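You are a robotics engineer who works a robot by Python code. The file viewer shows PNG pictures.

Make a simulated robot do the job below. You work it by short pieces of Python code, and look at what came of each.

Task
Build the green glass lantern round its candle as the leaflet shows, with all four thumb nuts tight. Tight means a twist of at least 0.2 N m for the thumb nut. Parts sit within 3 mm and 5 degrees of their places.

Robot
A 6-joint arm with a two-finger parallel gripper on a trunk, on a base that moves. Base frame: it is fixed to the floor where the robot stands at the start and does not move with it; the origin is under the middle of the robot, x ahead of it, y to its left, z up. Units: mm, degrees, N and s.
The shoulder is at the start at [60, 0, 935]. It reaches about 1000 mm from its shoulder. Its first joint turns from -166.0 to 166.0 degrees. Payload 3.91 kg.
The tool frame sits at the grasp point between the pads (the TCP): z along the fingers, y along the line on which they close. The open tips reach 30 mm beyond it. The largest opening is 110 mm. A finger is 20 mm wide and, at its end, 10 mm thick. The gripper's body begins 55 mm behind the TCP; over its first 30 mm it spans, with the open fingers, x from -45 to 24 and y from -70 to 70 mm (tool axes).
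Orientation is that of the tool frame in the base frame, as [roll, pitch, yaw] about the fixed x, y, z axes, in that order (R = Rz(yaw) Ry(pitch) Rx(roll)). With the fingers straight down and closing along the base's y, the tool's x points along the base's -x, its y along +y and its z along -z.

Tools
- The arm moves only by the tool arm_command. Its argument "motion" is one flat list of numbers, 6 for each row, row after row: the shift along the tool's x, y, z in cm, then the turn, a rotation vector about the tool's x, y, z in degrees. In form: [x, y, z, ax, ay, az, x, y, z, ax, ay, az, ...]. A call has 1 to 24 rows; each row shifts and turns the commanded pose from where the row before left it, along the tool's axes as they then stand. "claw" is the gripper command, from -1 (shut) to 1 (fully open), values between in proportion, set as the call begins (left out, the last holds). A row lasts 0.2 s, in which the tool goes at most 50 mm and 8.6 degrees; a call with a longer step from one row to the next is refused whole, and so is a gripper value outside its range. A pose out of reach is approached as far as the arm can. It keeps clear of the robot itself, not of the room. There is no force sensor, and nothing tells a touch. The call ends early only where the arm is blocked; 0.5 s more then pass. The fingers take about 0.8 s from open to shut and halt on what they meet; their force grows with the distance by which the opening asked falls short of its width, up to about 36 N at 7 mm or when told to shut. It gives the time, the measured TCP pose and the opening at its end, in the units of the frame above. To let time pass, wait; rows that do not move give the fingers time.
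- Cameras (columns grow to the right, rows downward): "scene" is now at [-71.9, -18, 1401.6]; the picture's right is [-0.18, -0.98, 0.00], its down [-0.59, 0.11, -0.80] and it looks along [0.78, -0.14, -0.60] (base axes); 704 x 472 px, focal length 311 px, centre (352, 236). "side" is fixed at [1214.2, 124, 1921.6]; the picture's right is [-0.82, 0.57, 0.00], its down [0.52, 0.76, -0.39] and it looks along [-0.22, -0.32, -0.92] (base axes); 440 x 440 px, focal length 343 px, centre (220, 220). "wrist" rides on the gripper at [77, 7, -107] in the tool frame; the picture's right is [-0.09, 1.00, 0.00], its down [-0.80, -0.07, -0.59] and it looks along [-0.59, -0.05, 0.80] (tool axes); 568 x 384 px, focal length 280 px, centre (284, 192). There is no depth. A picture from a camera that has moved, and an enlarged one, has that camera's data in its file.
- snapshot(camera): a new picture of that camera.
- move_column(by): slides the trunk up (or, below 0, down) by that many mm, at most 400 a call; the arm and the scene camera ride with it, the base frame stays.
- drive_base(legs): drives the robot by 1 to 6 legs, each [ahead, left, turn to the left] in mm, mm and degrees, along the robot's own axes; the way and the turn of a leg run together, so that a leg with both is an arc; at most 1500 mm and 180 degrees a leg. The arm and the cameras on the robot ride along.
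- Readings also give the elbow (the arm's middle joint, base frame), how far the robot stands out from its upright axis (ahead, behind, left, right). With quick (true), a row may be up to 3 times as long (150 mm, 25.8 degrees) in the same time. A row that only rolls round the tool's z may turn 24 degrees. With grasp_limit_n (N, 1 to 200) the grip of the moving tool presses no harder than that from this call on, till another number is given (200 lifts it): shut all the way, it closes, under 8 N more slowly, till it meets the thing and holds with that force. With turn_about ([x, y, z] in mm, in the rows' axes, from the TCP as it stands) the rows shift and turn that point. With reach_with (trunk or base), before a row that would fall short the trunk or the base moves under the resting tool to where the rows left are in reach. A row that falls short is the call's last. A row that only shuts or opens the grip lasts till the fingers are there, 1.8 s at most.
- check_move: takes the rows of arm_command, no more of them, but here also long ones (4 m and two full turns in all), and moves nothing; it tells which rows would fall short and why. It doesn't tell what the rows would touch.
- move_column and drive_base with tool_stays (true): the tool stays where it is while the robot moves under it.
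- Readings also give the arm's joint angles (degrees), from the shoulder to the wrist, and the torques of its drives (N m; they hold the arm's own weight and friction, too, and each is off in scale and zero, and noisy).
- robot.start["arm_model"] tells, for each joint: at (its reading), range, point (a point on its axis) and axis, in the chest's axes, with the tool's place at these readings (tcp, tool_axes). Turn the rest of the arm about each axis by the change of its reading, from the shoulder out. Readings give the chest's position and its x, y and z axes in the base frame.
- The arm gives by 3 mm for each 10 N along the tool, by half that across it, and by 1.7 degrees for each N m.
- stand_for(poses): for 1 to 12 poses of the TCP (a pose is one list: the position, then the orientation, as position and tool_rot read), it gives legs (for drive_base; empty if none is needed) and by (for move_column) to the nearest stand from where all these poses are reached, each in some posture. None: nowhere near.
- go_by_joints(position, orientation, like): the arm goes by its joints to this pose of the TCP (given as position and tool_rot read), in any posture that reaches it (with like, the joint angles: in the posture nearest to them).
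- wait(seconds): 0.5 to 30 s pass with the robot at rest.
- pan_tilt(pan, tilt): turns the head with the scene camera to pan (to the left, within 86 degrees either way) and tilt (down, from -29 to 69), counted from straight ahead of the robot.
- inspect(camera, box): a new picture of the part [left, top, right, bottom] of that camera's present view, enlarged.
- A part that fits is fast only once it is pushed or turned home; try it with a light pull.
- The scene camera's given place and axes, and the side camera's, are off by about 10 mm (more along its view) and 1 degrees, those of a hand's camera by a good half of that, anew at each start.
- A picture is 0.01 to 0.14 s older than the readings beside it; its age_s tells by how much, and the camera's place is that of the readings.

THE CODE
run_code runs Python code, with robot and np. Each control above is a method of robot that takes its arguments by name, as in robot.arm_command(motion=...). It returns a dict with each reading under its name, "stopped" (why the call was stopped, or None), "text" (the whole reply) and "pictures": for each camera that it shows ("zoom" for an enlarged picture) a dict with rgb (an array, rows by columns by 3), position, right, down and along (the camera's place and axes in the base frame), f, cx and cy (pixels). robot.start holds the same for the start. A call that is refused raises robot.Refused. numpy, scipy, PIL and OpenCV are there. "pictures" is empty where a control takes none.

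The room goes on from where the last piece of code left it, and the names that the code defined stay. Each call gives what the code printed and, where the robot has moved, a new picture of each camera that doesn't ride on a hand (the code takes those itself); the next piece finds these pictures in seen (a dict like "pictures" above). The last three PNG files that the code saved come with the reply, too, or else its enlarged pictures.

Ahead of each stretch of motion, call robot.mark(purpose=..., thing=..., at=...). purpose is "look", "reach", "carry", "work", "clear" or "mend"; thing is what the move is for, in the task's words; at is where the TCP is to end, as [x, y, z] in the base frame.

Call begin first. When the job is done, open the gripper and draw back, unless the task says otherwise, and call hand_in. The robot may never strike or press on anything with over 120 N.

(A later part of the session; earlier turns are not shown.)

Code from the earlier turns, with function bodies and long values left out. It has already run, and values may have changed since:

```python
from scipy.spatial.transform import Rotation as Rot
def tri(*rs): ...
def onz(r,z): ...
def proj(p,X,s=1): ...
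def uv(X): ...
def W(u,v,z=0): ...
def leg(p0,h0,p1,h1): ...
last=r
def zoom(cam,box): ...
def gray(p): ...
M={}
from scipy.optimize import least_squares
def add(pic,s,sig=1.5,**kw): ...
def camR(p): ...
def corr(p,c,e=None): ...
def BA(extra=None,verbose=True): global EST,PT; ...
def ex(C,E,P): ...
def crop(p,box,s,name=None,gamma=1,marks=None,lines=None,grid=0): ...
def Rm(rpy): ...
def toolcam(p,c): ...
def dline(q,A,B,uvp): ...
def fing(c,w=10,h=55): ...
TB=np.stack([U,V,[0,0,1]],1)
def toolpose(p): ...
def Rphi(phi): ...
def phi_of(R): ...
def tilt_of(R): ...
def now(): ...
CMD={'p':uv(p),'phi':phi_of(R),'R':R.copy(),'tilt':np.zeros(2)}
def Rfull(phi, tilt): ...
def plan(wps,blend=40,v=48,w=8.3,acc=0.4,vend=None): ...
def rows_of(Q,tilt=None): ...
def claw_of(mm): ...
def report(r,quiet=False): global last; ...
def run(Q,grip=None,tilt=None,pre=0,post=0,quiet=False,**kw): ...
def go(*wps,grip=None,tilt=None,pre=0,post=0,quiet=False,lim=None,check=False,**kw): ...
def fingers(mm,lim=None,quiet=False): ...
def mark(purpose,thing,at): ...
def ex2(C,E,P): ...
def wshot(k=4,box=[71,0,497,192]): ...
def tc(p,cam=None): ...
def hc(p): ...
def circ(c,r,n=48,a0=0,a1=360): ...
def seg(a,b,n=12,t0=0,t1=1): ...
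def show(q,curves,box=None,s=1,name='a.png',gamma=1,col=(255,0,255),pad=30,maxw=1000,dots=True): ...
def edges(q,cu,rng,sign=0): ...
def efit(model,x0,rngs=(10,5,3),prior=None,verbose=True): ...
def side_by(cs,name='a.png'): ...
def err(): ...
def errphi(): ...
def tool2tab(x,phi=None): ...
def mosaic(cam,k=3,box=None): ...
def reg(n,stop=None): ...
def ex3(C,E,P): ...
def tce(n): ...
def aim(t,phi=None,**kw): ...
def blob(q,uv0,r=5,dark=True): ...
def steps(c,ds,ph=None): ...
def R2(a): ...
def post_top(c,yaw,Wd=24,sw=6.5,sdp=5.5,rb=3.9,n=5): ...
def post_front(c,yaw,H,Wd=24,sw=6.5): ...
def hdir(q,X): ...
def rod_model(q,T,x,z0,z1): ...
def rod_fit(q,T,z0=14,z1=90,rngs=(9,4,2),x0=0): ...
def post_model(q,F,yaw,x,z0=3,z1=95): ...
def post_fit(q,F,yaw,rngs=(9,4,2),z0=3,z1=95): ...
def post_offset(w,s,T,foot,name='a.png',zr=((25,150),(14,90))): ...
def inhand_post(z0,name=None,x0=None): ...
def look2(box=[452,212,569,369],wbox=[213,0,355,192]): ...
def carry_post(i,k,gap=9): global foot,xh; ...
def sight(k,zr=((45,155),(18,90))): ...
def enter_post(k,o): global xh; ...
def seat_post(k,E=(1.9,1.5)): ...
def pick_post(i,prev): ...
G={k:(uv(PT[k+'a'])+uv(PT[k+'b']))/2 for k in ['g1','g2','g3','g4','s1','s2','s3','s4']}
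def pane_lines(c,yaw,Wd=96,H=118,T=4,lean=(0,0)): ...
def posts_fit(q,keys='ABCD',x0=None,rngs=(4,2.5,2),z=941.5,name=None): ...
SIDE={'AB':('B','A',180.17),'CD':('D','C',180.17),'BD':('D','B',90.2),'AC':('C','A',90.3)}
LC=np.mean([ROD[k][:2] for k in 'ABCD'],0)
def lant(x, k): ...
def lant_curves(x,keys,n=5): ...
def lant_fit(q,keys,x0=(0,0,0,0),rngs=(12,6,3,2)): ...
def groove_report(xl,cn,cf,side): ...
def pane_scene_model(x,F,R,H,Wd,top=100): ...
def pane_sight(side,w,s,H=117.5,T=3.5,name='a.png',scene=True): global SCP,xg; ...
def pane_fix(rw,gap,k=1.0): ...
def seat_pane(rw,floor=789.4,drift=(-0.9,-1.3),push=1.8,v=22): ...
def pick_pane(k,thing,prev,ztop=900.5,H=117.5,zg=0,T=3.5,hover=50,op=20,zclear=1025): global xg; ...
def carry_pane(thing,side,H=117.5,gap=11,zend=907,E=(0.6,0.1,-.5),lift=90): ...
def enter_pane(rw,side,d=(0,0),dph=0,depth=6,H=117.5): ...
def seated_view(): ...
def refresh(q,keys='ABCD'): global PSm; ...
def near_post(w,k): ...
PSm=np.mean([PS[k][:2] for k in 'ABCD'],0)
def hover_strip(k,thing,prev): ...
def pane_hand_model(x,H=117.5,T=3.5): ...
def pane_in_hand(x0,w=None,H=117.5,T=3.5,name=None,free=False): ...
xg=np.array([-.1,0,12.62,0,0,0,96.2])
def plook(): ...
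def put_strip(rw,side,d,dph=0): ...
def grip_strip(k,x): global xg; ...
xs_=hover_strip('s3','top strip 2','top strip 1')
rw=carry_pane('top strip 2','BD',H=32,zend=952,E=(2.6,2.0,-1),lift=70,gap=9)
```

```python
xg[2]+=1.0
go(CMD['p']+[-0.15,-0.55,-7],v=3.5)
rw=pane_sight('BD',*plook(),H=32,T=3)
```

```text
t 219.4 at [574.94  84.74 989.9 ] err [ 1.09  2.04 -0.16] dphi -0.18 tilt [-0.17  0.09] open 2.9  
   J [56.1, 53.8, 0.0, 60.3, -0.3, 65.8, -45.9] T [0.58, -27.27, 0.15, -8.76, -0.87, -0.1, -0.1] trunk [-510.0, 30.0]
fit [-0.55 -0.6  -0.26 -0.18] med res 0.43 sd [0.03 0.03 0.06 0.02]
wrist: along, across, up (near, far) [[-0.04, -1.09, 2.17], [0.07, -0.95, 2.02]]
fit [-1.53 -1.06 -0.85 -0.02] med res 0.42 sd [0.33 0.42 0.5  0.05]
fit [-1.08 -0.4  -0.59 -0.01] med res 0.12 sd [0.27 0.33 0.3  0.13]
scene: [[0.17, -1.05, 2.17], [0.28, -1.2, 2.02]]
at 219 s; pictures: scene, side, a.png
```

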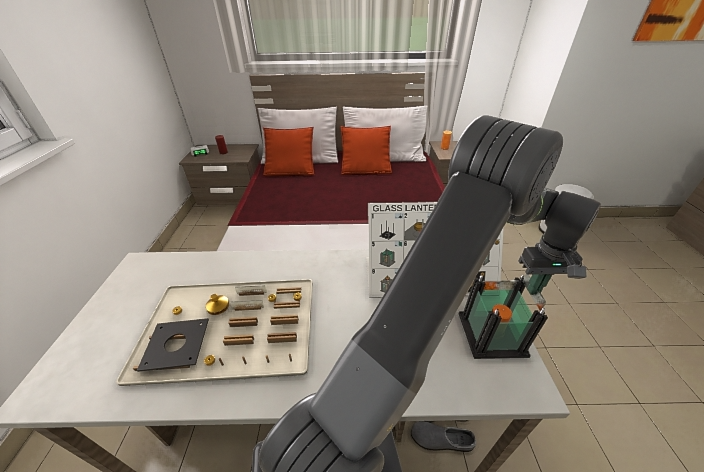

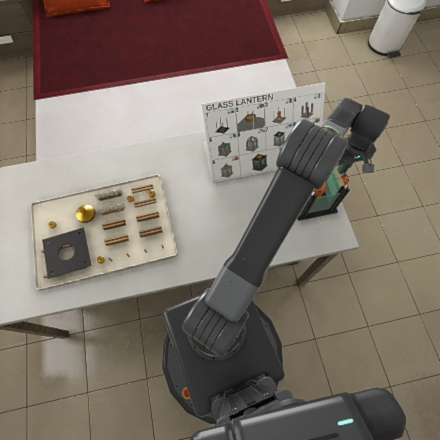

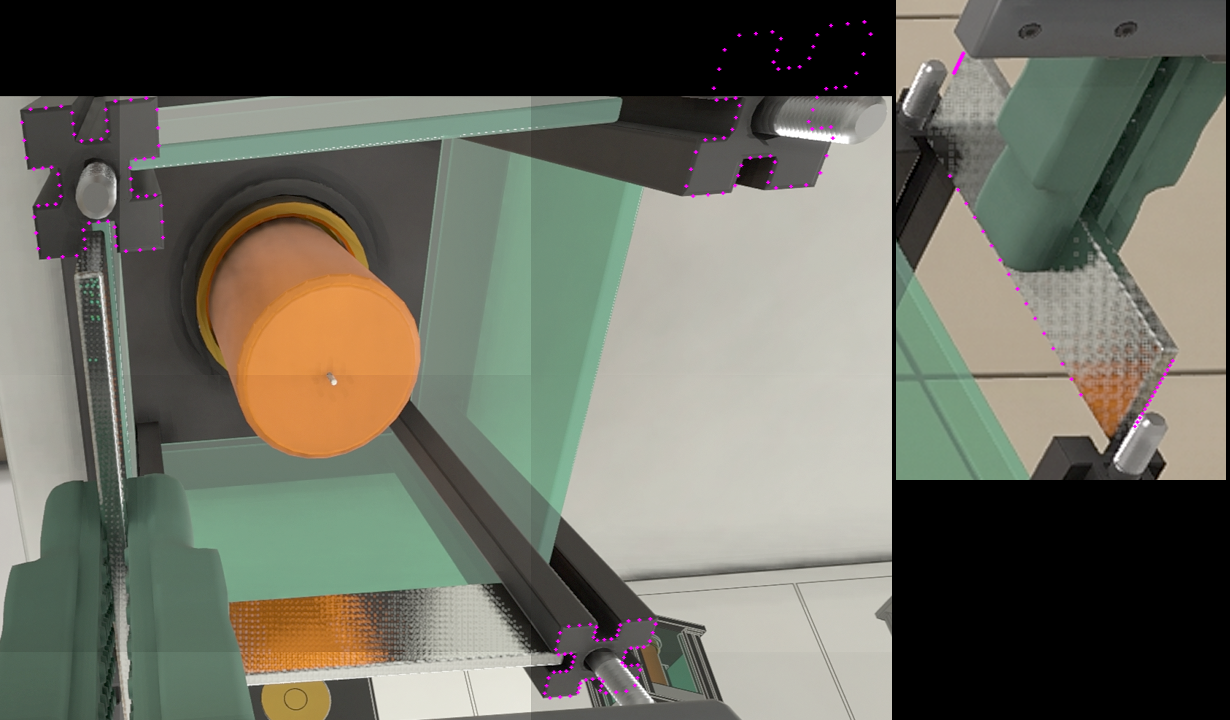

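```python
rw=put_strip(rw,'BD',(0.7,0.05))
```

```text
t 220.6 at [575.44  84.59 982.95] err [ 0.88  1.83 -1.02] dphi -0.14 tilt [-0.12  0.05] open 2.9  
   J [56.0, 54.2, 0.0, 60.7, -0.3, 65.0, -45.9] T [0.0, -27.22, -0.02, -8.68, -0.88, -0.09, -0.17] trunk [-510.0, 30.0]
fit [-0.62 -0.84 -0.63 -0.16] med res 0.45 sd [0.03 0.03 0.06 0.02]
wrist: along, across, up (near, far) [[0.02, -0.51, -4.45], [0.13, -0.33, -4.52]]
fit [-1.59 -1.   -0.77 -0.02] med res 0.38 sd [0.33 0.42 0.5  0.05]
fit [-1.26 -0.98 -0.12  0.66] med res 0.20 sd [0.36 0.42 0.31 0.13]
scene: [[-0.66, -1.22, -4.42], [-0.54, -0.18, -4.5]]
entered
t 222.5 at [576.    85.61 954.62] err [1.29 3.11 2.27] dphi -0.08 tilt [-0.2  0. ] open 2.9  
   J [56.1, 56.4, 0.0, 61.8, -0.3, 61.7, -45.9] T [0.3, -25.39, -0.07, -7.07, -0.79, -0.06, -0.09] trunk [-510.0, 30.0]
at 223 s; pictures: scene, side, a.png
```

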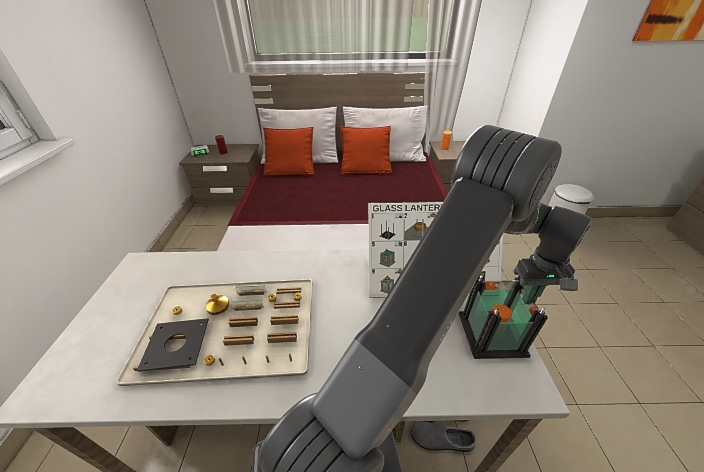

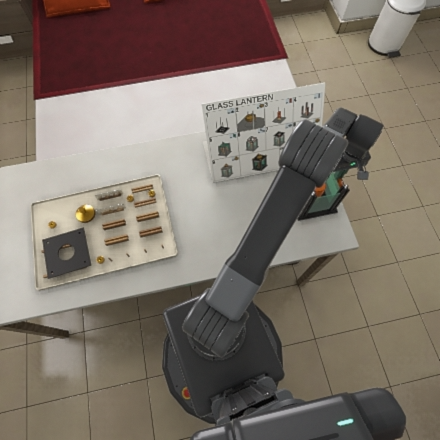

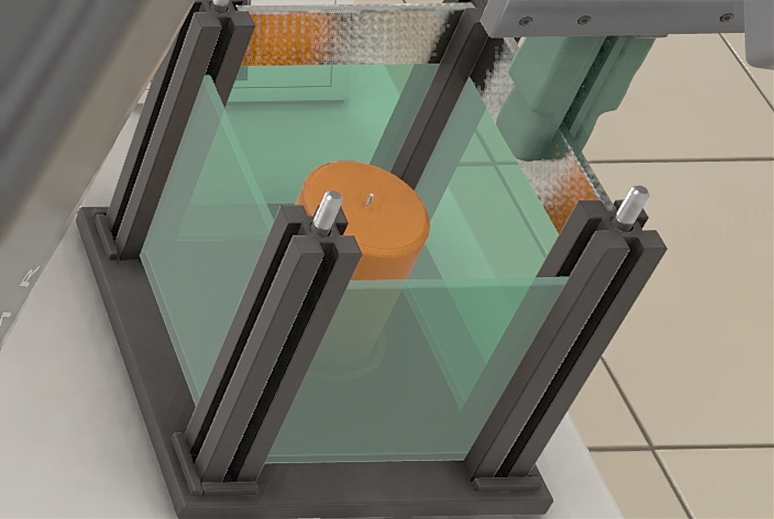

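```python
xs_=hover_strip('s2','top strip 3','top strip 2')
grip_strip('s2',xs_); xg[2]+=0.6
rw=carry_pane('top strip 3','CD',H=32,zend=952,E=(1.4,2.0,0),lift=70,gap=9)
```

```text
t 228.5 at [1353.69  -18.18  871.82] err [ 0.95  0.82 -0.18] dphi -0.09 tilt [ 0.16 -0.  ] open 20.2  
   J [-26.1, 58.0, 0.0, 76.2, 0.1, 45.6, -56.3] T [0.3, -26.08, -0.35, -6.37, -0.67, -0.08, -0.12] trunk [-510.0, 30.0]
fit [1354.16  -17.93  182.63    0.  ] med res 0.40 sd [0.07 0.06 0.12 1.  ]
[1352.94  -19.5   814.86]
t 231.2 at [1353.24  -18.16  828.41] err [0.01 0.44 0.41] dphi -0.01 tilt [-0.2   0.53] open 3.1  
   J [-26.0, 62.9, 0.0, 75.0, 0.2, 42.6, -56.5] T [0.98, -26.99, 0.11, -6.95, -0.97, -0.42, -0.13] trunk [-510.0, 30.0]
fit [-0.72 -0.42 12.79  0.    0.43  0.01 96.2 ] med res 0.44 sd [0.04 0.05 0.03 0.03 0.07 0.03 0.02]
t 235.9 at [628.14 139.08 997.96] err [-1.35  1.35  2.06] dphi 0.03 tilt [-0.63  0.03] open 3.3  
   J [56.3, 44.9, 0.0, 76.6, -0.5, 57.9, -136.1] T [1.04, -19.93, -0.16, -7.42, -0.71, -0.09, -0.05] trunk [-510.0, 30.0]
fit [ 0.6   0.27 -0.15 -0.13] med res 0.71 sd [0.03 0.04 0.07 0.02]
wrist: along, across, up (near, far) [[3.88, -1.22, 11.74], [3.91, -0.99, 10.69]]
fit [-1.58 -1.05 -0.8  -0.06] med res 0.25 sd [0.36 0.47 0.58 0.05]
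fit [-2.03 -0.91 -0.66  0.53] med res 0.72 sd [0.33 0.32 0.3  0.27]
scene: [[3.66, -1.19, 11.73], [3.7, -0.2, 10.68]]
at 236 s; pictures: scene, side, b.png, a.png
```

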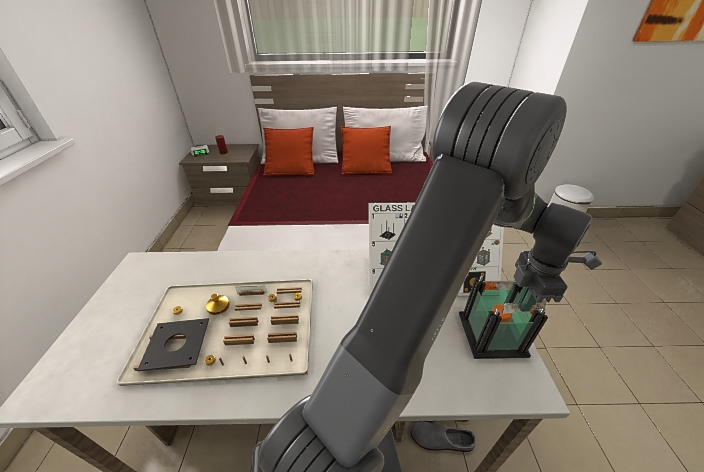

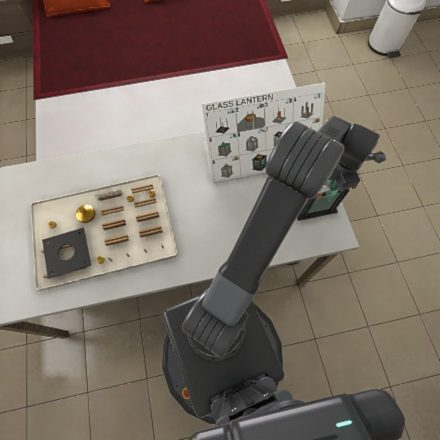

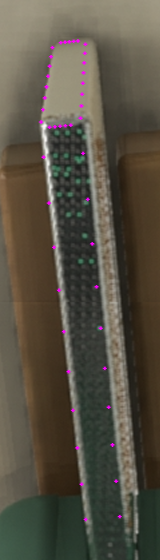

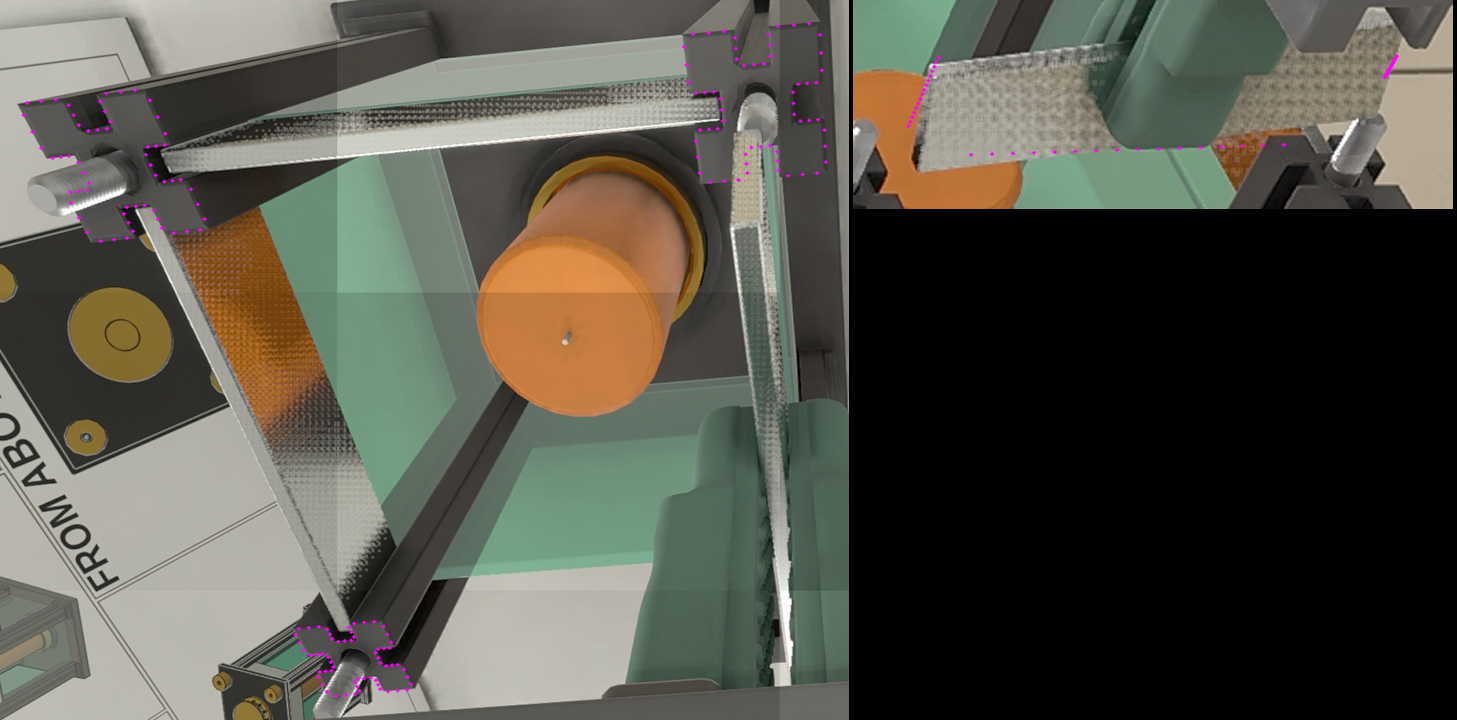

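```python
w,s=M['lw'],M['ls']; h=hc(w); t,R=toolpose(w); t=uv(t); R=TB.T@R; qs=tc(s)
a=crop(h,[1000,0,1250,330],3); a['ov']=a['rgb']; b=crop(qs,[280,130,680,330],2.4); b['ov']=b['rgb']; side_by([a,b]); ZA,ZB=a,b
print(t,R)
```

```text
[628.14 139.08 997.96] [[-1.   -0.   -0.01]
 [-0.    1.    0.  ]
 [ 0.01  0.   -1.  ]]
at 236 s; pictures: a.png
```

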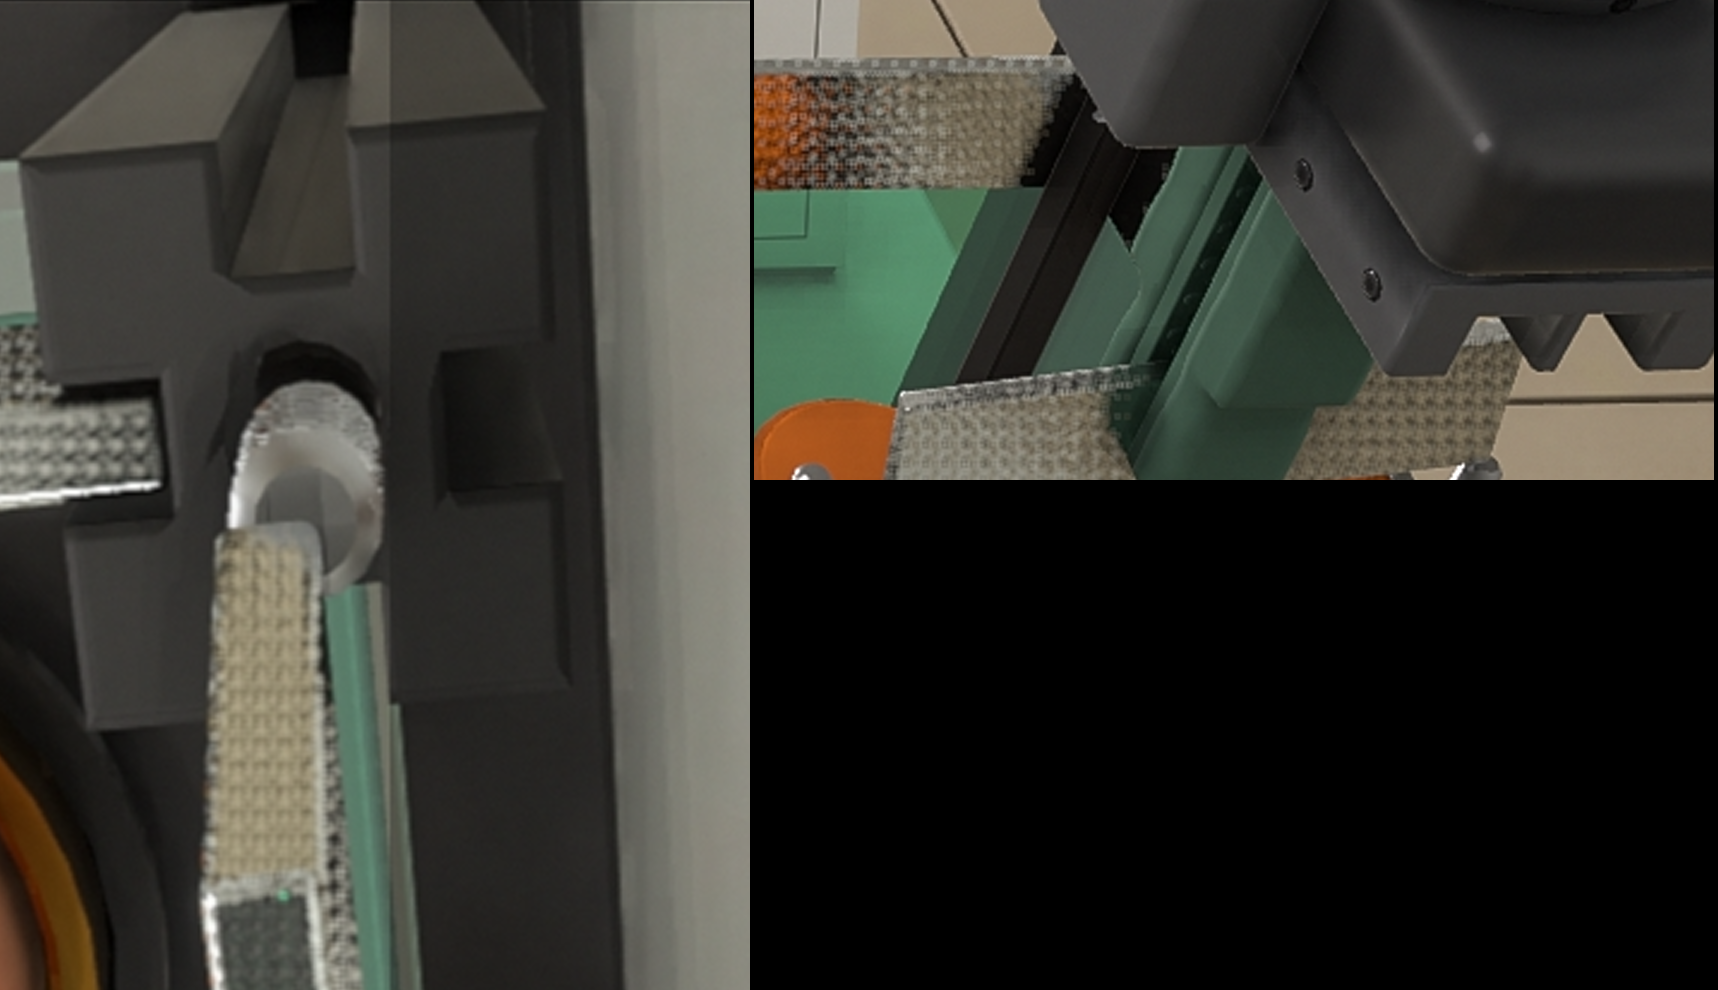

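```python
def strip_pts(x,P):   # x: centre x, centre z, angle about tool y
    return np.array(P,float)@Rot.from_rotvec([0,np.radians(x[2]),0]).as_matrix().T+[x[0],0,x[1]]
def strip_pose(side,w,s,x0,rngs=(12,6,3,2),name='a.png'):
    n,f,ph=SIDE[side]; h=hc(w); q=tc(w); qs=tc(s); t,R=toolpose(w); t=uv(t); R=TB.T@R
    xl=lant_fit(q,[k for k in 'ABCD' if k!=f]); xs=efit(lambda x:[(qs,c) for c in lant_curves(x,'ACD')],[*(PSm-LC),0,0],rngs=(3,2),prior=[9,9,.1,1])
    sh=np.r_[(xs-xl)[:3]]; a,b,c=48.1,1.5,16
    def mdl(x):
        Wd=lambda P: strip_pts(x,P)@R.T+t+sh+x[3:6]
        return [(h,strip_pts(x,seg((a,-.9,-c),(a,.9,-c),5))),(h,strip_pts(x,seg((a,-.9,c),(a,.9,c),5))),
          (qs,Wd(seg((-44,-b,-c),(-18,-b,-c),10))),(qs,Wd(seg((-44,b,c),(-14,b,c),12))),(qs,Wd(seg((18,b,c),(40,b,c),8))),(qs,Wd(seg((-a,-b,-12),(-a,-b,12),10))),(qs,Wd(seg((a,b,-4),(a,b,10),8)))]
    x=efit(mdl,[*x0,0,0,0],rngs=rngs,prior=[9,9,9,.3,.3,.3])
    cn,cf=strip_pts(x,[(a,0,c),(-a,0,c)])@R.T+t
    rw=groove_report(xl,cn,cf,side); print('along, across, up (near, far)',rw.round(2).tolist(),'slope %.2f'%np.degrees((rw[0,2]-rw[1,2])/96.2))
    m=mdl(x); side_by([show(h,[k[1] for k in m[:2]],name=None,maxw=500,pad=50),show(qs,[k[1] for k in m[2:]],name=None,maxw=900)],name)
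    return x,rw
xq,rw=strip_pose('CD',w,s,[1.5,29,7])
```

```text
fit [ 0.6   0.27 -0.15 -0.13] med res 0.71 sd [0.03 0.04 0.07 0.02]
fit [-1.1  -0.43 -0.02 -0.07] med res 0.36 sd [0.11 0.13 0.14 0.05]
fit [ 0.96 30.13  6.65  0.04  0.01  0.  ] med res 0.63 sd [0.12 0.49 0.24 0.26 0.23 0.3 ]
along, across, up (near, far) [[6.82, -1.22, 16.72], [7.62, -0.99, 4.52]] slope 7.27
at 236 s; pictures: a.png
```

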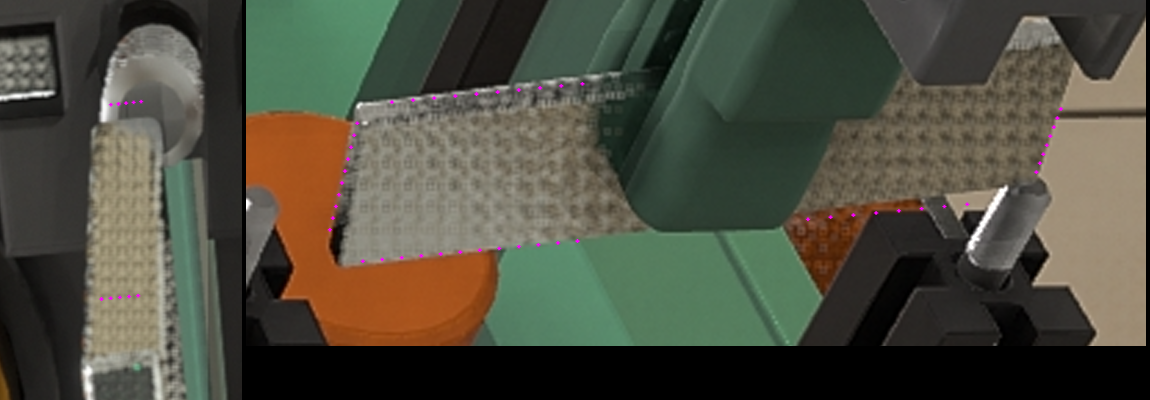

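```python
t,R=toolpose(w); t=uv(t); R=TB.T@R; sh=np.array([-1.7,-.7,.13])
def rs(x):
    return np.r_[(proj(ZA,strip_pts(x,[(48.1,0,16)]))[0,1]-524)/3,(proj(ZA,strip_pts(x,[(48.1,0,-16)]))[0,1]-884)/3,
      (proj(ZB,strip_pts(x,[(-48.1,1.5,-16)])@R.T+t+sh)[0]-(152,406))/2.4,(proj(ZB,strip_pts(x,[(48.1,1.5,16)])@R.T+t+sh)[0]-(736,460))/2.4]
so=least_squares(rs,[1,29,8]); print(so.x,so.fun)
xq,rw=strip_pose('CD',w,s,so.x,rngs=(4,3,2))
```

```text
[ 0.33 27.82  9.41] [ 0.63 -0.57 -0.07  1.08 -0.01 -1.51]
fit [ 0.6   0.27 -0.15 -0.13] med res 0.71 sd [0.03 0.04 0.07 0.02]
fit [-1.1  -0.43 -0.02 -0.07] med res 0.36 sd [0.11 0.13 0.14 0.05]
fit [ 0.25 28.62  9.4  -0.02  0.34 -0.02] med res 0.15 sd [0.09 0.47 0.17 0.29 0.31 0.31]
along, across, up (near, far) [[6.5, -1.22, 20.61], [8.0, -0.99, 3.87]] slope 9.97
at 236 s; pictures: a.png
```

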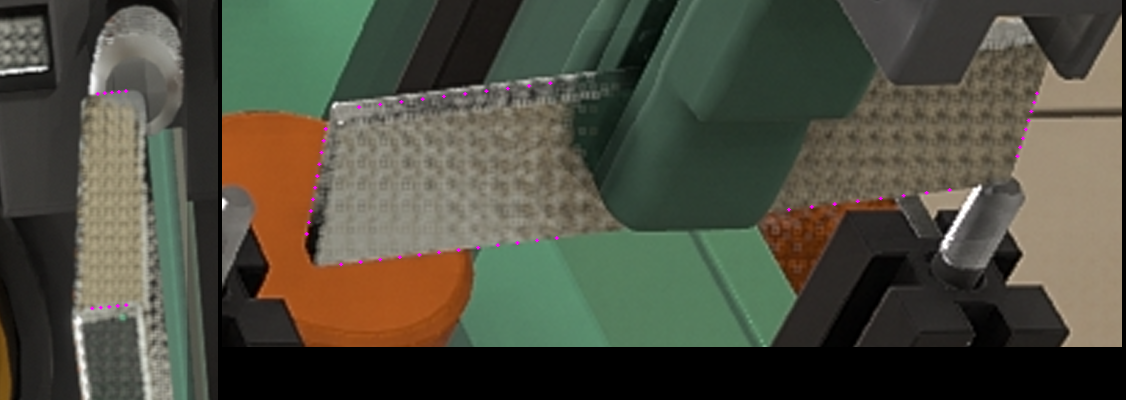

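```python
def rows_of(Q,tilt=None):
    p=TB@CMD['p']; R=CMD['R']; rows=[]; t0=CMD['tilt']; n=len(Q)
    if tilt is None: T=np.tile(t0,(n,1))
    elif np.ndim(tilt)==2: T=np.array(tilt,float)
    else: T=t0+(np.array(tilt,float)-t0)*(np.arange(1,n+1)/n)[:,None]
    for q,tt in zip(Q,T):
        p2=TB@q[:3]; R2_=Rfull(q[3],tt)
        rows.append(np.r_[R.T@(p2-p)/10,np.degrees(Rot.from_matrix(R.T@R2_).as_rotvec())]); p,R=p2,R2_
    return np.array(rows),R,T[-1]
mark('mend','top strip 3',(627,139.7,1010))
c=CMD['p'].copy(); t=np.array([626.3,138.4,1010.5]); d=t-c
run(steps(c,[(0,0,5),(d[0]*.2,d[1]*.2,10),(d[0]*.5,d[1]*.5,14),(d[0]*.85,d[1]*.85,15),tuple(d)]),tilt=[(-.15,0),(1.5,0),(4.5,0),(7.8,0),(9.25,0)])
w,s=plook(); xq,rw=strip_pose('CD',w,s,xq[:3],rngs=(8,4,2))
```

```text
t 238.0 at [ 626.08  139.67 1011.85] err [-0.22  1.27  1.35] dphi -0.06 tilt [9.22 0.05] open 3.0  
   J [58.8, 47.0, 0.0, 69.3, 6.3, 70.7, -141.3] T [0.4, -25.11, -0.23, -8.14, -0.75, 0.02, -0.13] trunk [-510.0, 30.0]
fit [ 0.87  0.33  1.9  -0.15] med res 0.42 sd [0.03 0.04 0.06 0.02]
fit [-1.71 -1.01 -0.87 -0.05] med res 0.30 sd [0.35 0.45 0.55 0.05]
fit [ 0.35 28.2  10.59 -0.02  0.23 -0.05] med res 0.28 sd [0.08 0.44 0.14 0.3  0.29 0.35]
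along, across, up (near, far) [[2.41, -0.63, 25.69], [2.45, -0.52, 23.46]] slope 1.33
at 238 s; pictures: scene, side, a.png
```

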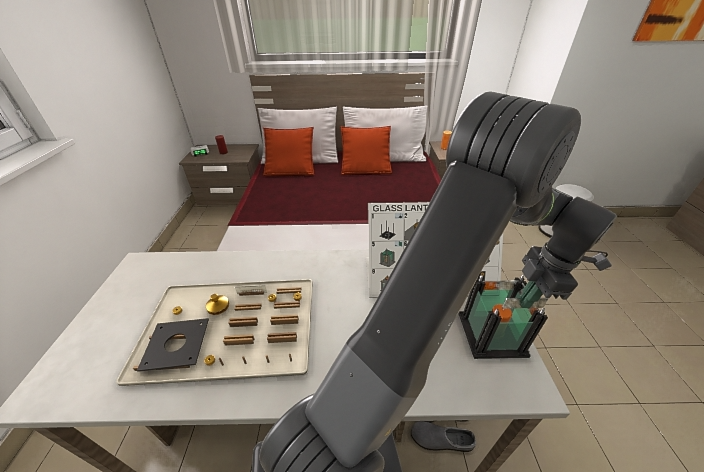

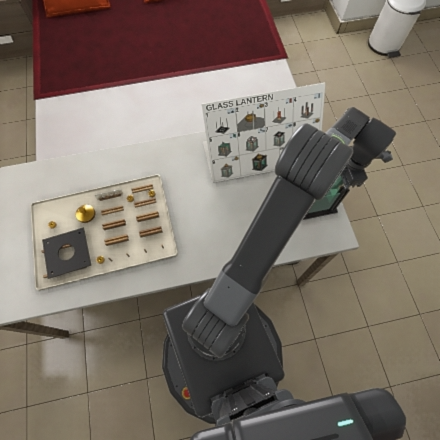

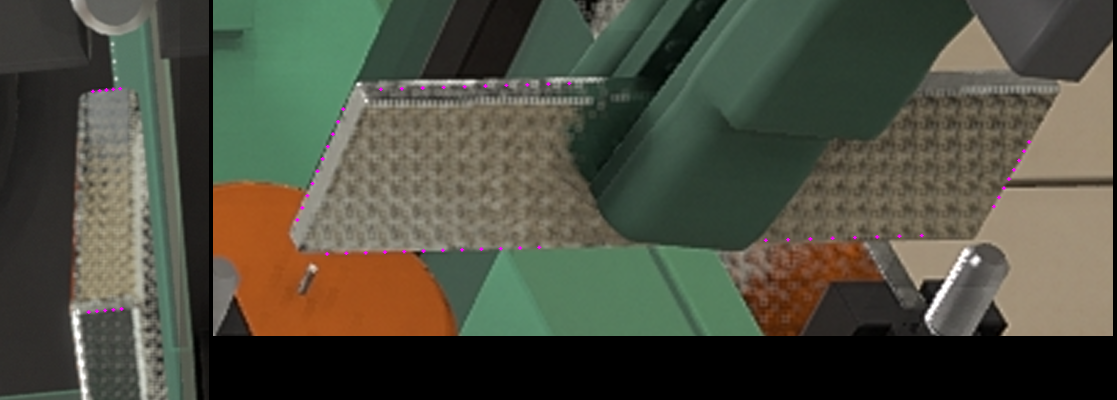

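```python
c=CMD['p'].copy()
run(steps(c,[(.8,.4,0),(.8,.4,-3),(.8,.4,-9),(.8,.4,-15),(.8,.4,-19.5)]),tilt=[(10.5,0)]*5)
w,s=plook(); xq,rw=strip_pose('CD',w,s,xq[:3],rngs=(6,3,2))
```

```text
t 239.3 at [627.28 139.99 991.26] err [0.18 1.19 0.26] dphi -0.04 tilt [10.48  0.06] open 3.0  
   J [59.1, 48.8, 0.0, 69.3, 7.2, 70.0, -142.1] T [-0.02, -24.79, 0.11, -7.89, -0.74, 0.09, -0.1] trunk [-510.0, 30.0]
fit [ 1.23 -0.35  0.11 -0.11] med res 0.49 sd [0.03 0.04 0.06 0.02]
fit [-1.11 -0.46 -0.03 -0.12] med res 0.31 sd [0.12 0.16 0.17 0.06]
fit [-0.35 28.06  9.42 -0.04  0.79  0.  ] med res 0.21 sd [0.11 0.42 0.19 0.32 0.28 0.3 ]
along, across, up (near, far) [[-0.44, 0.39, 5.19], [-0.4, 0.46, 7.07]] slope -1.12
at 239 s; pictures: scene, side, a.png
```

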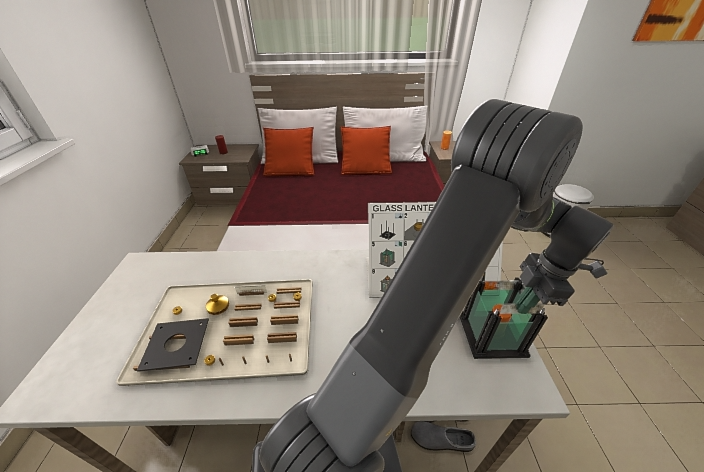

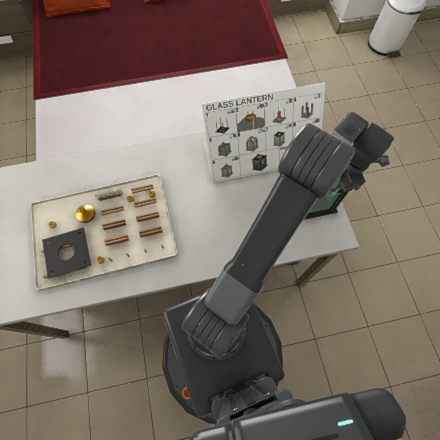

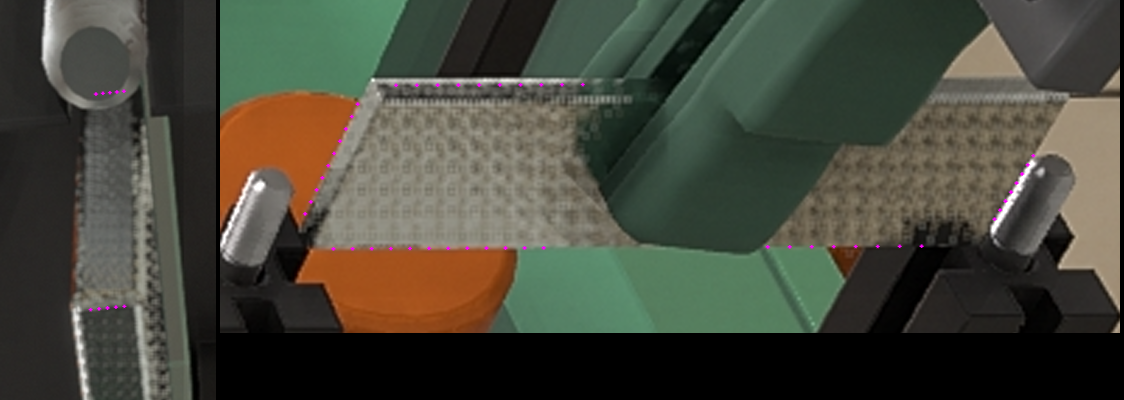

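```python
mark('carry','top strip 3',(627,139.7,952))
c=CMD['p'].copy()
run(steps(c,[(.2,-.25,z) for z in (-2.5,-4.5,-6.5,-8.5,-10.5)]))
w,s=plook(); xq2,rw=strip_pose('CD',w,s,[0.1,28.2,9.9],rngs=(4,3,2))
```

```text
t 240.6 at [626.93 139.59 981.7 ] err [-0.37  1.04  1.2 ] dphi 0.01 tilt [10.5  0. ] open 3.0  
   J [59.0, 49.6, 0.0, 69.8, 7.3, 68.7, -142.2] T [0.07, -24.99, 0.11, -8.1, -0.61, 0.08, -0.16] trunk [-510.0, 30.0]
fit [-0.28 -0.12  1.14 -0.06] med res 0.44 sd [0.03 0.03 0.05 0.02]
fit [-1.08 -0.4  -0.   -0.14] med res 0.34 sd [0.1  0.12 0.1  0.06]
fit [ 0.79 28.03 11.24  0.09 -0.04  0.01] med res 0.46 sd [0.12 0.46 0.18 0.35 0.26 0.3 ]
along, across, up (near, far) [[-0.02, -0.27, -4.08], [0.01, -0.22, -5.21]] slope 0.68
at 241 s; pictures: scene, side, a.png
```

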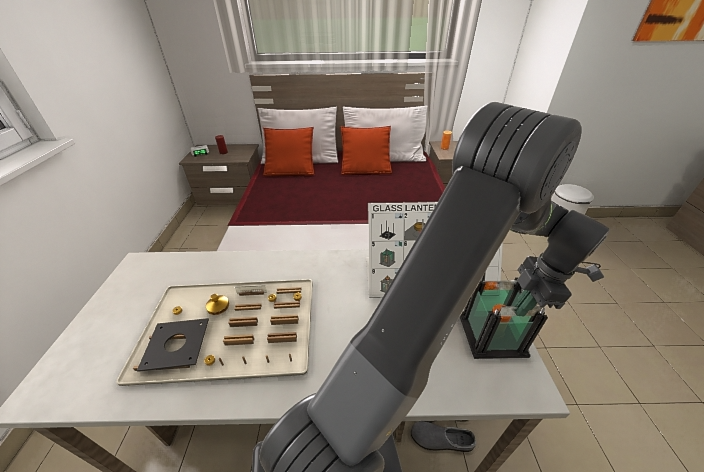

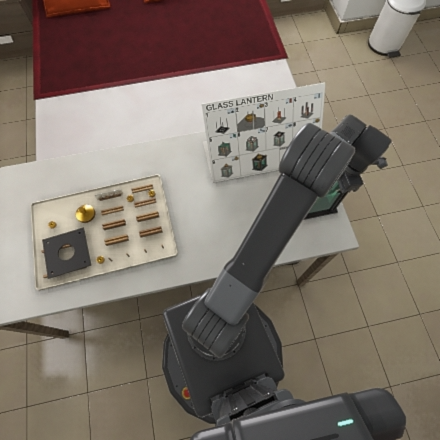

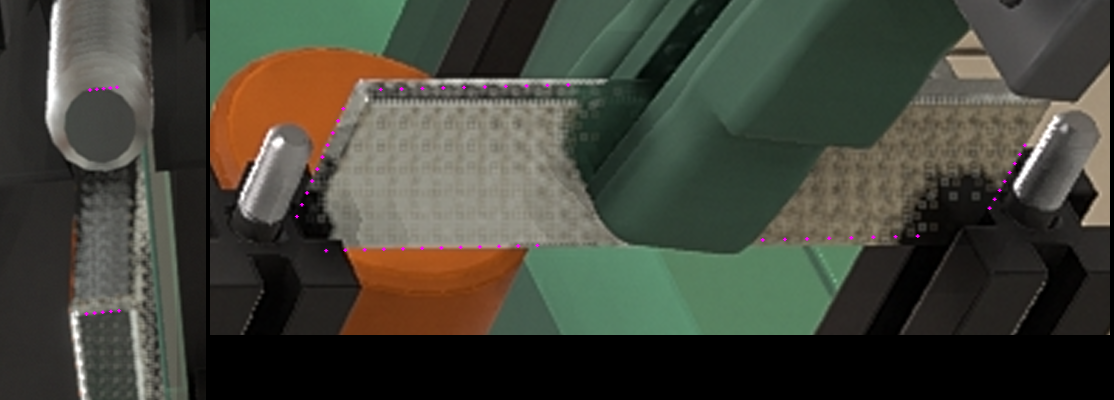

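```python
rw[:,:2]=0
seat_pane(rw,floor=907.5,drift=(-.1,-.2),push=1.6,v=10); seated_view()
```

```text
t 242.8 at [626.5  139.47 951.99] err [-0.7   1.12  2.45] dphi 0.08 tilt [10.03  0.05] open 3.0  
   J [59.0, 52.1, 0.0, 70.7, 7.2, 65.0, -142.6] T [1.15, -22.22, 0.18, -6.62, -0.4, 0.07, -0.16] trunk [-510.0, 30.0]
at 243 s; pictures: scene, side, a.png
```

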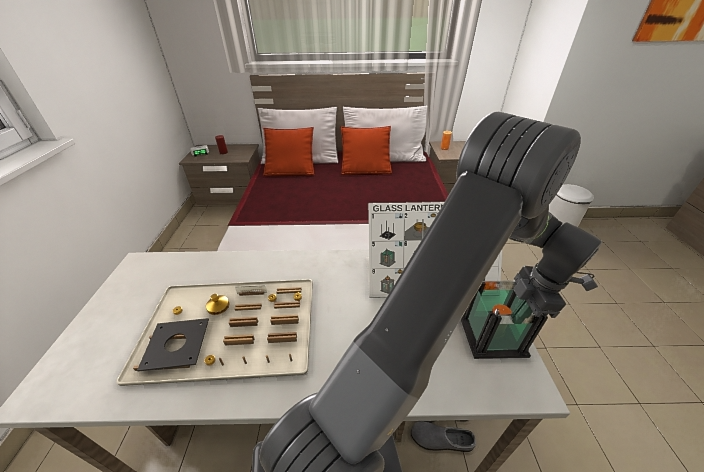

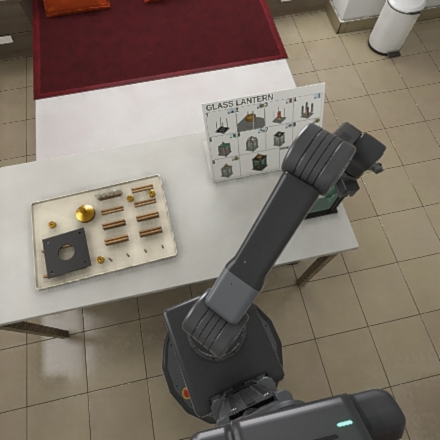

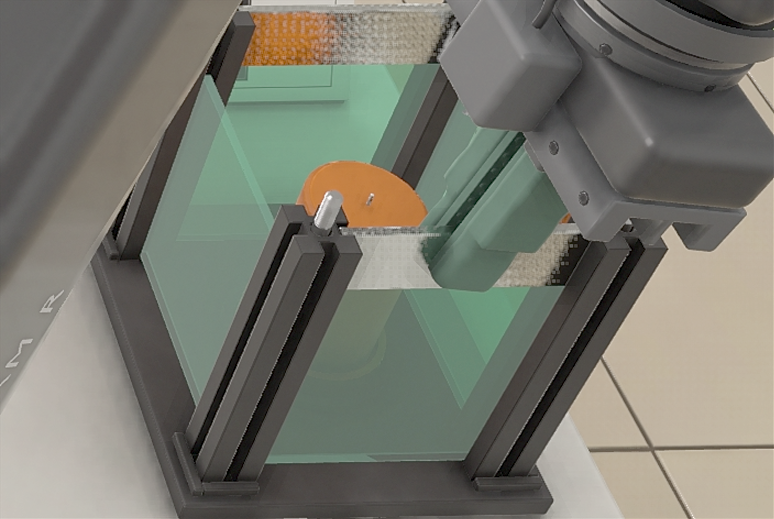

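```python
xs_=hover_strip('s4','top strip 4','top strip 3')
grip_strip('s4',xs_); xg[2]+=0.6
rw=carry_pane('top strip 4','AC',H=32,zend=952,E=(2.0,2.0,0),lift=70,gap=23)
```

```text
t 248.9 at [1358.21  -80.46  872.2 ] err [ 2.51 -1.21  0.2 ] dphi -0.31 tilt [0.08 0.04] open 20.0  
   J [-23.1, 62.9, 0.0, 63.8, 0.0, 53.2, -59.1] T [0.09, -27.85, -0.12, -7.26, -0.74, 0.0, -0.15] trunk [-510.0, 30.0]
fit [1357.1   -77.77  183.13    0.  ] med res 0.76 sd [0.06 0.06 0.1  1.  ]
[1355.9   -79.75  814.64]
t 252.1 at [1354.89  -79.07  828.89] err [-1.28 -0.47  0.89] dphi -0.27 tilt [0.3  0.23] open 3.0  
   J [-22.9, 67.0, 0.0, 63.9, 0.4, 49.1, -59.5] T [0.27, -28.41, -0.07, -6.52, -0.64, 0.15, -0.1] trunk [-510.0, 30.0]
fit [-1.1  -0.22 13.05 -0.   -0.02 -0.01 96.2 ] med res 0.43 sd [0.05 0.05 0.03 0.03 0.06 0.04 0.02]
t 257.3 at [ 685.03   86.57 1010.6 ] err [0.59 2.56 0.45] dphi -0.15 tilt [ 0.07 -0.08] open 3.0  
   J [48.3, 43.3, 0.0, 77.2, 0.0, 59.5, -38.3] T [-0.37, -23.29, -0.11, -7.84, -0.87, -0.03, -0.04] trunk [-510.0, 30.0]
fit [ 0.29  0.22  0.66 -0.1 ] med res 0.47 sd [0.04 0.03 0.06 0.02]
wrist: along, across, up (near, far) [[0.14, -1.79, 22.73], [0.6, -1.67, 22.87]]
fit [-1.36 -0.77 -0.43 -0.03] med res 0.34 sd [0.32 0.4  0.46 0.04]
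fit [-1.69 -0.58 -1.1   0.01] med res 0.17 sd [0.24 0.38 0.3  0.11]
scene: [[0.47, -1.77, 22.71], [0.93, -1.76, 22.85]]
at 257 s; pictures: scene, side, b.png, a.png
```

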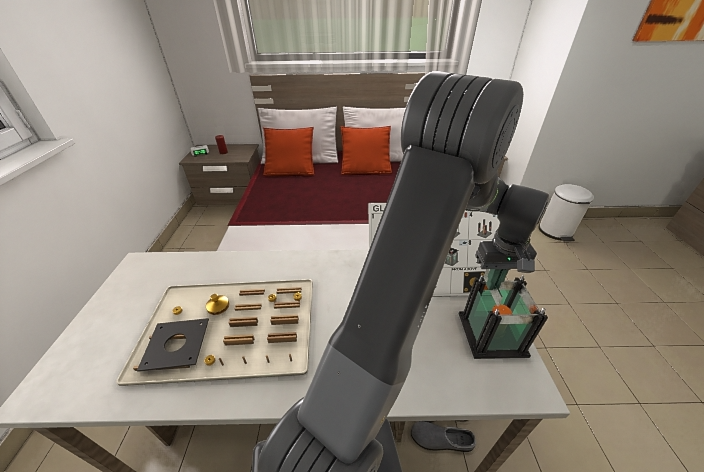

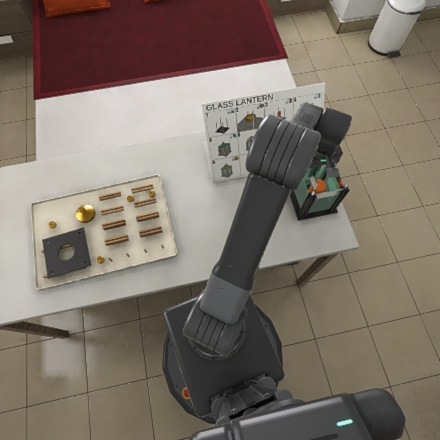

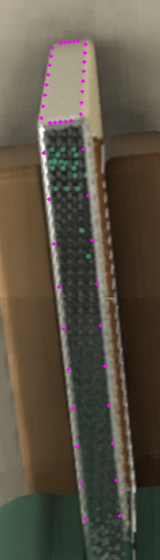

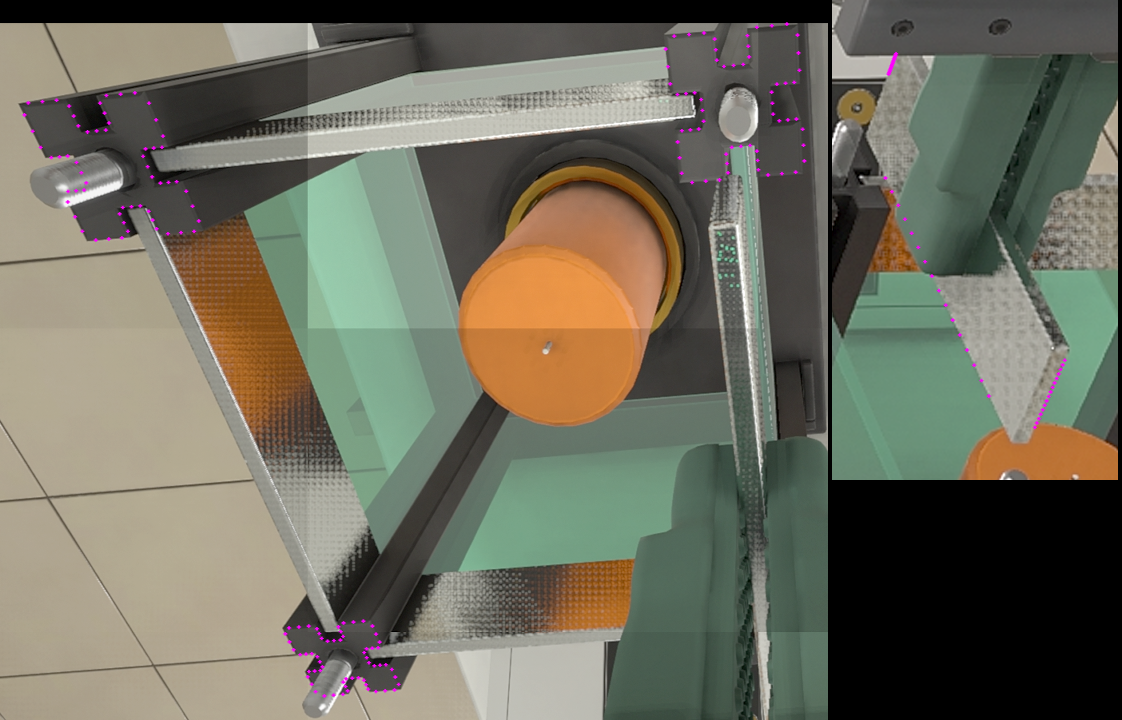

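```python
c=CMD['p'].copy()
run(steps(c,[(1.1,-.1,-3),(1.1,-.1,-9),(1.1,-.1,-15),(1.1,-.1,-19.2)]))
rw=pane_sight('AC',*plook(),H=32,T=3)
```

```text
t 258.5 at [687.76  86.45 989.67] err [ 2.22  2.55 -1.28] dphi -0.11 tilt [0.18 0.01] open 3.0  
   J [48.1, 44.8, 0.0, 78.4, 0.0, 56.9, -38.1] T [-0.27, -23.89, -0.1, -7.54, -0.8, -0.11, -0.06] trunk [-510.0, 30.0]
fit [ 0.57 -0.03 -0.38 -0.05] med res 0.52 sd [0.04 0.03 0.05 0.02]
wrist: along, across, up (near, far) [[0.29, 0.75, 2.9], [0.75, 0.85, 2.88]]
fit [-1.32 -0.71 -0.39 -0.  ] med res 0.46 sd [0.36 0.45 0.52 0.05]
fit [-1.95 -0.4  -0.02  0.01] med res 0.18 sd [0.23 0.39 0.3  0.13]
scene: [[0.52, 0.74, 2.89], [0.98, 0.76, 2.88]]
at 259 s; pictures: scene, side, a.png
```

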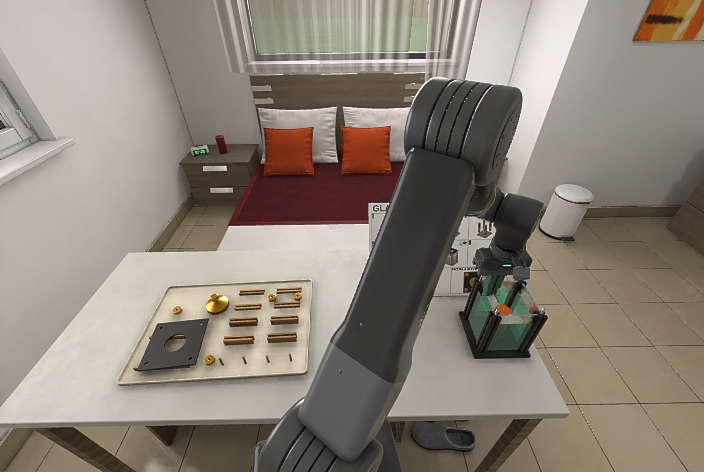

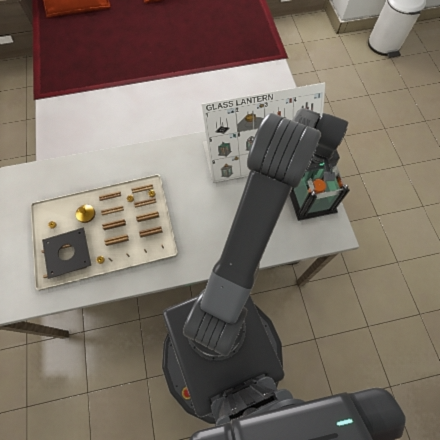

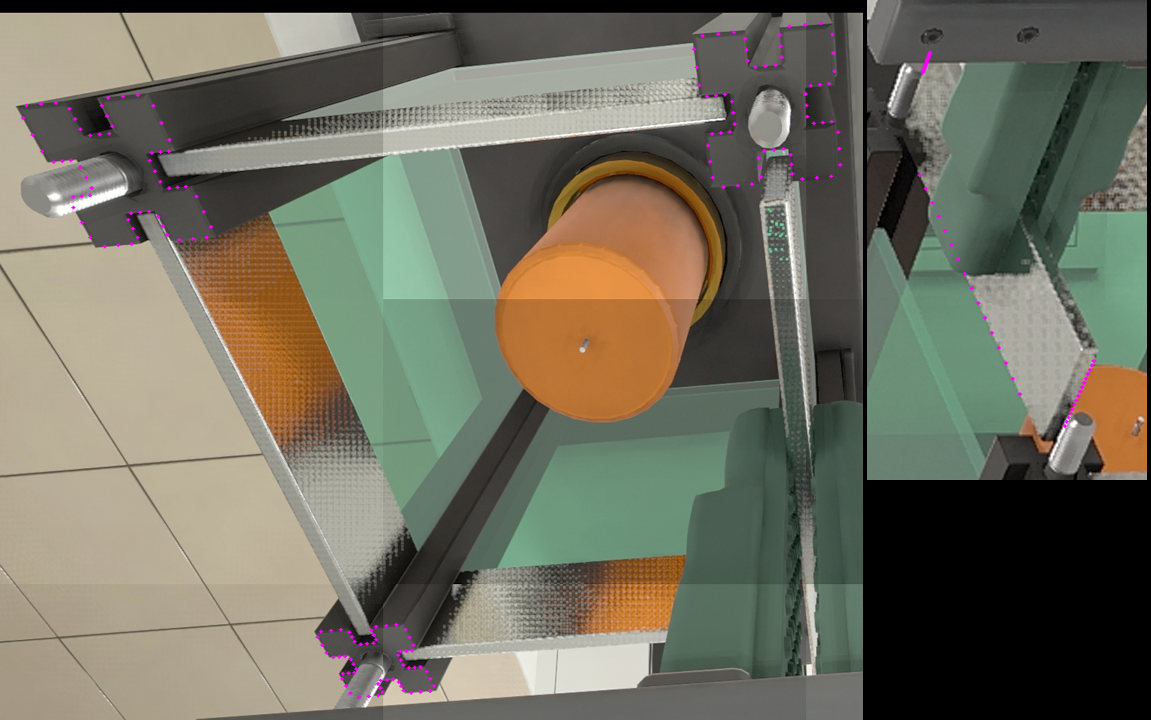

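```python
rw=put_strip(rw,'AC',(-0.45,-0.6))
```

```text
t 259.6 at [686.09  85.18 984.28] err [1.   1.87 0.22] dphi -0.20 tilt [0.17 0.  ] open 3.0  
   J [48.1, 45.4, 0.0, 78.3, 0.0, 56.2, -38.1] T [-0.16, -23.25, -0.25, -7.69, -0.74, -0.05, -0.12] trunk [-510.0, 30.0]
fit [-0.23 -0.24  0.22 -0.16] med res 0.57 sd [0.04 0.03 0.06 0.02]
wrist: along, across, up (near, far) [[-0.68, -0.13, -3.09], [-0.22, -0.01, -3.09]]
fit [-1.28 -0.65 -0.27 -0.  ] med res 0.42 sd [0.34 0.42 0.51 0.05]
fit [-1.07 -0.13 -0.49  0.09] med res 0.21 sd [0.23 0.44 0.3  0.17]
scene: [[-0.54, -0.1, -3.09], [-0.08, -0.1, -3.09]]
entered
t 261.5 at [685.4   85.28 952.78] err [0.37 1.9  1.74] dphi -0.22 tilt [-0.    0.01] open 3.0  
   J [48.1, 48.4, 0.0, 79.1, -0.1, 52.5, -38.1] T [0.92, -20.34, -0.13, -6.21, -0.47, -0.09, -0.09] trunk [-510.0, 30.0]
at 262 s; pictures: scene, side, a.png
```

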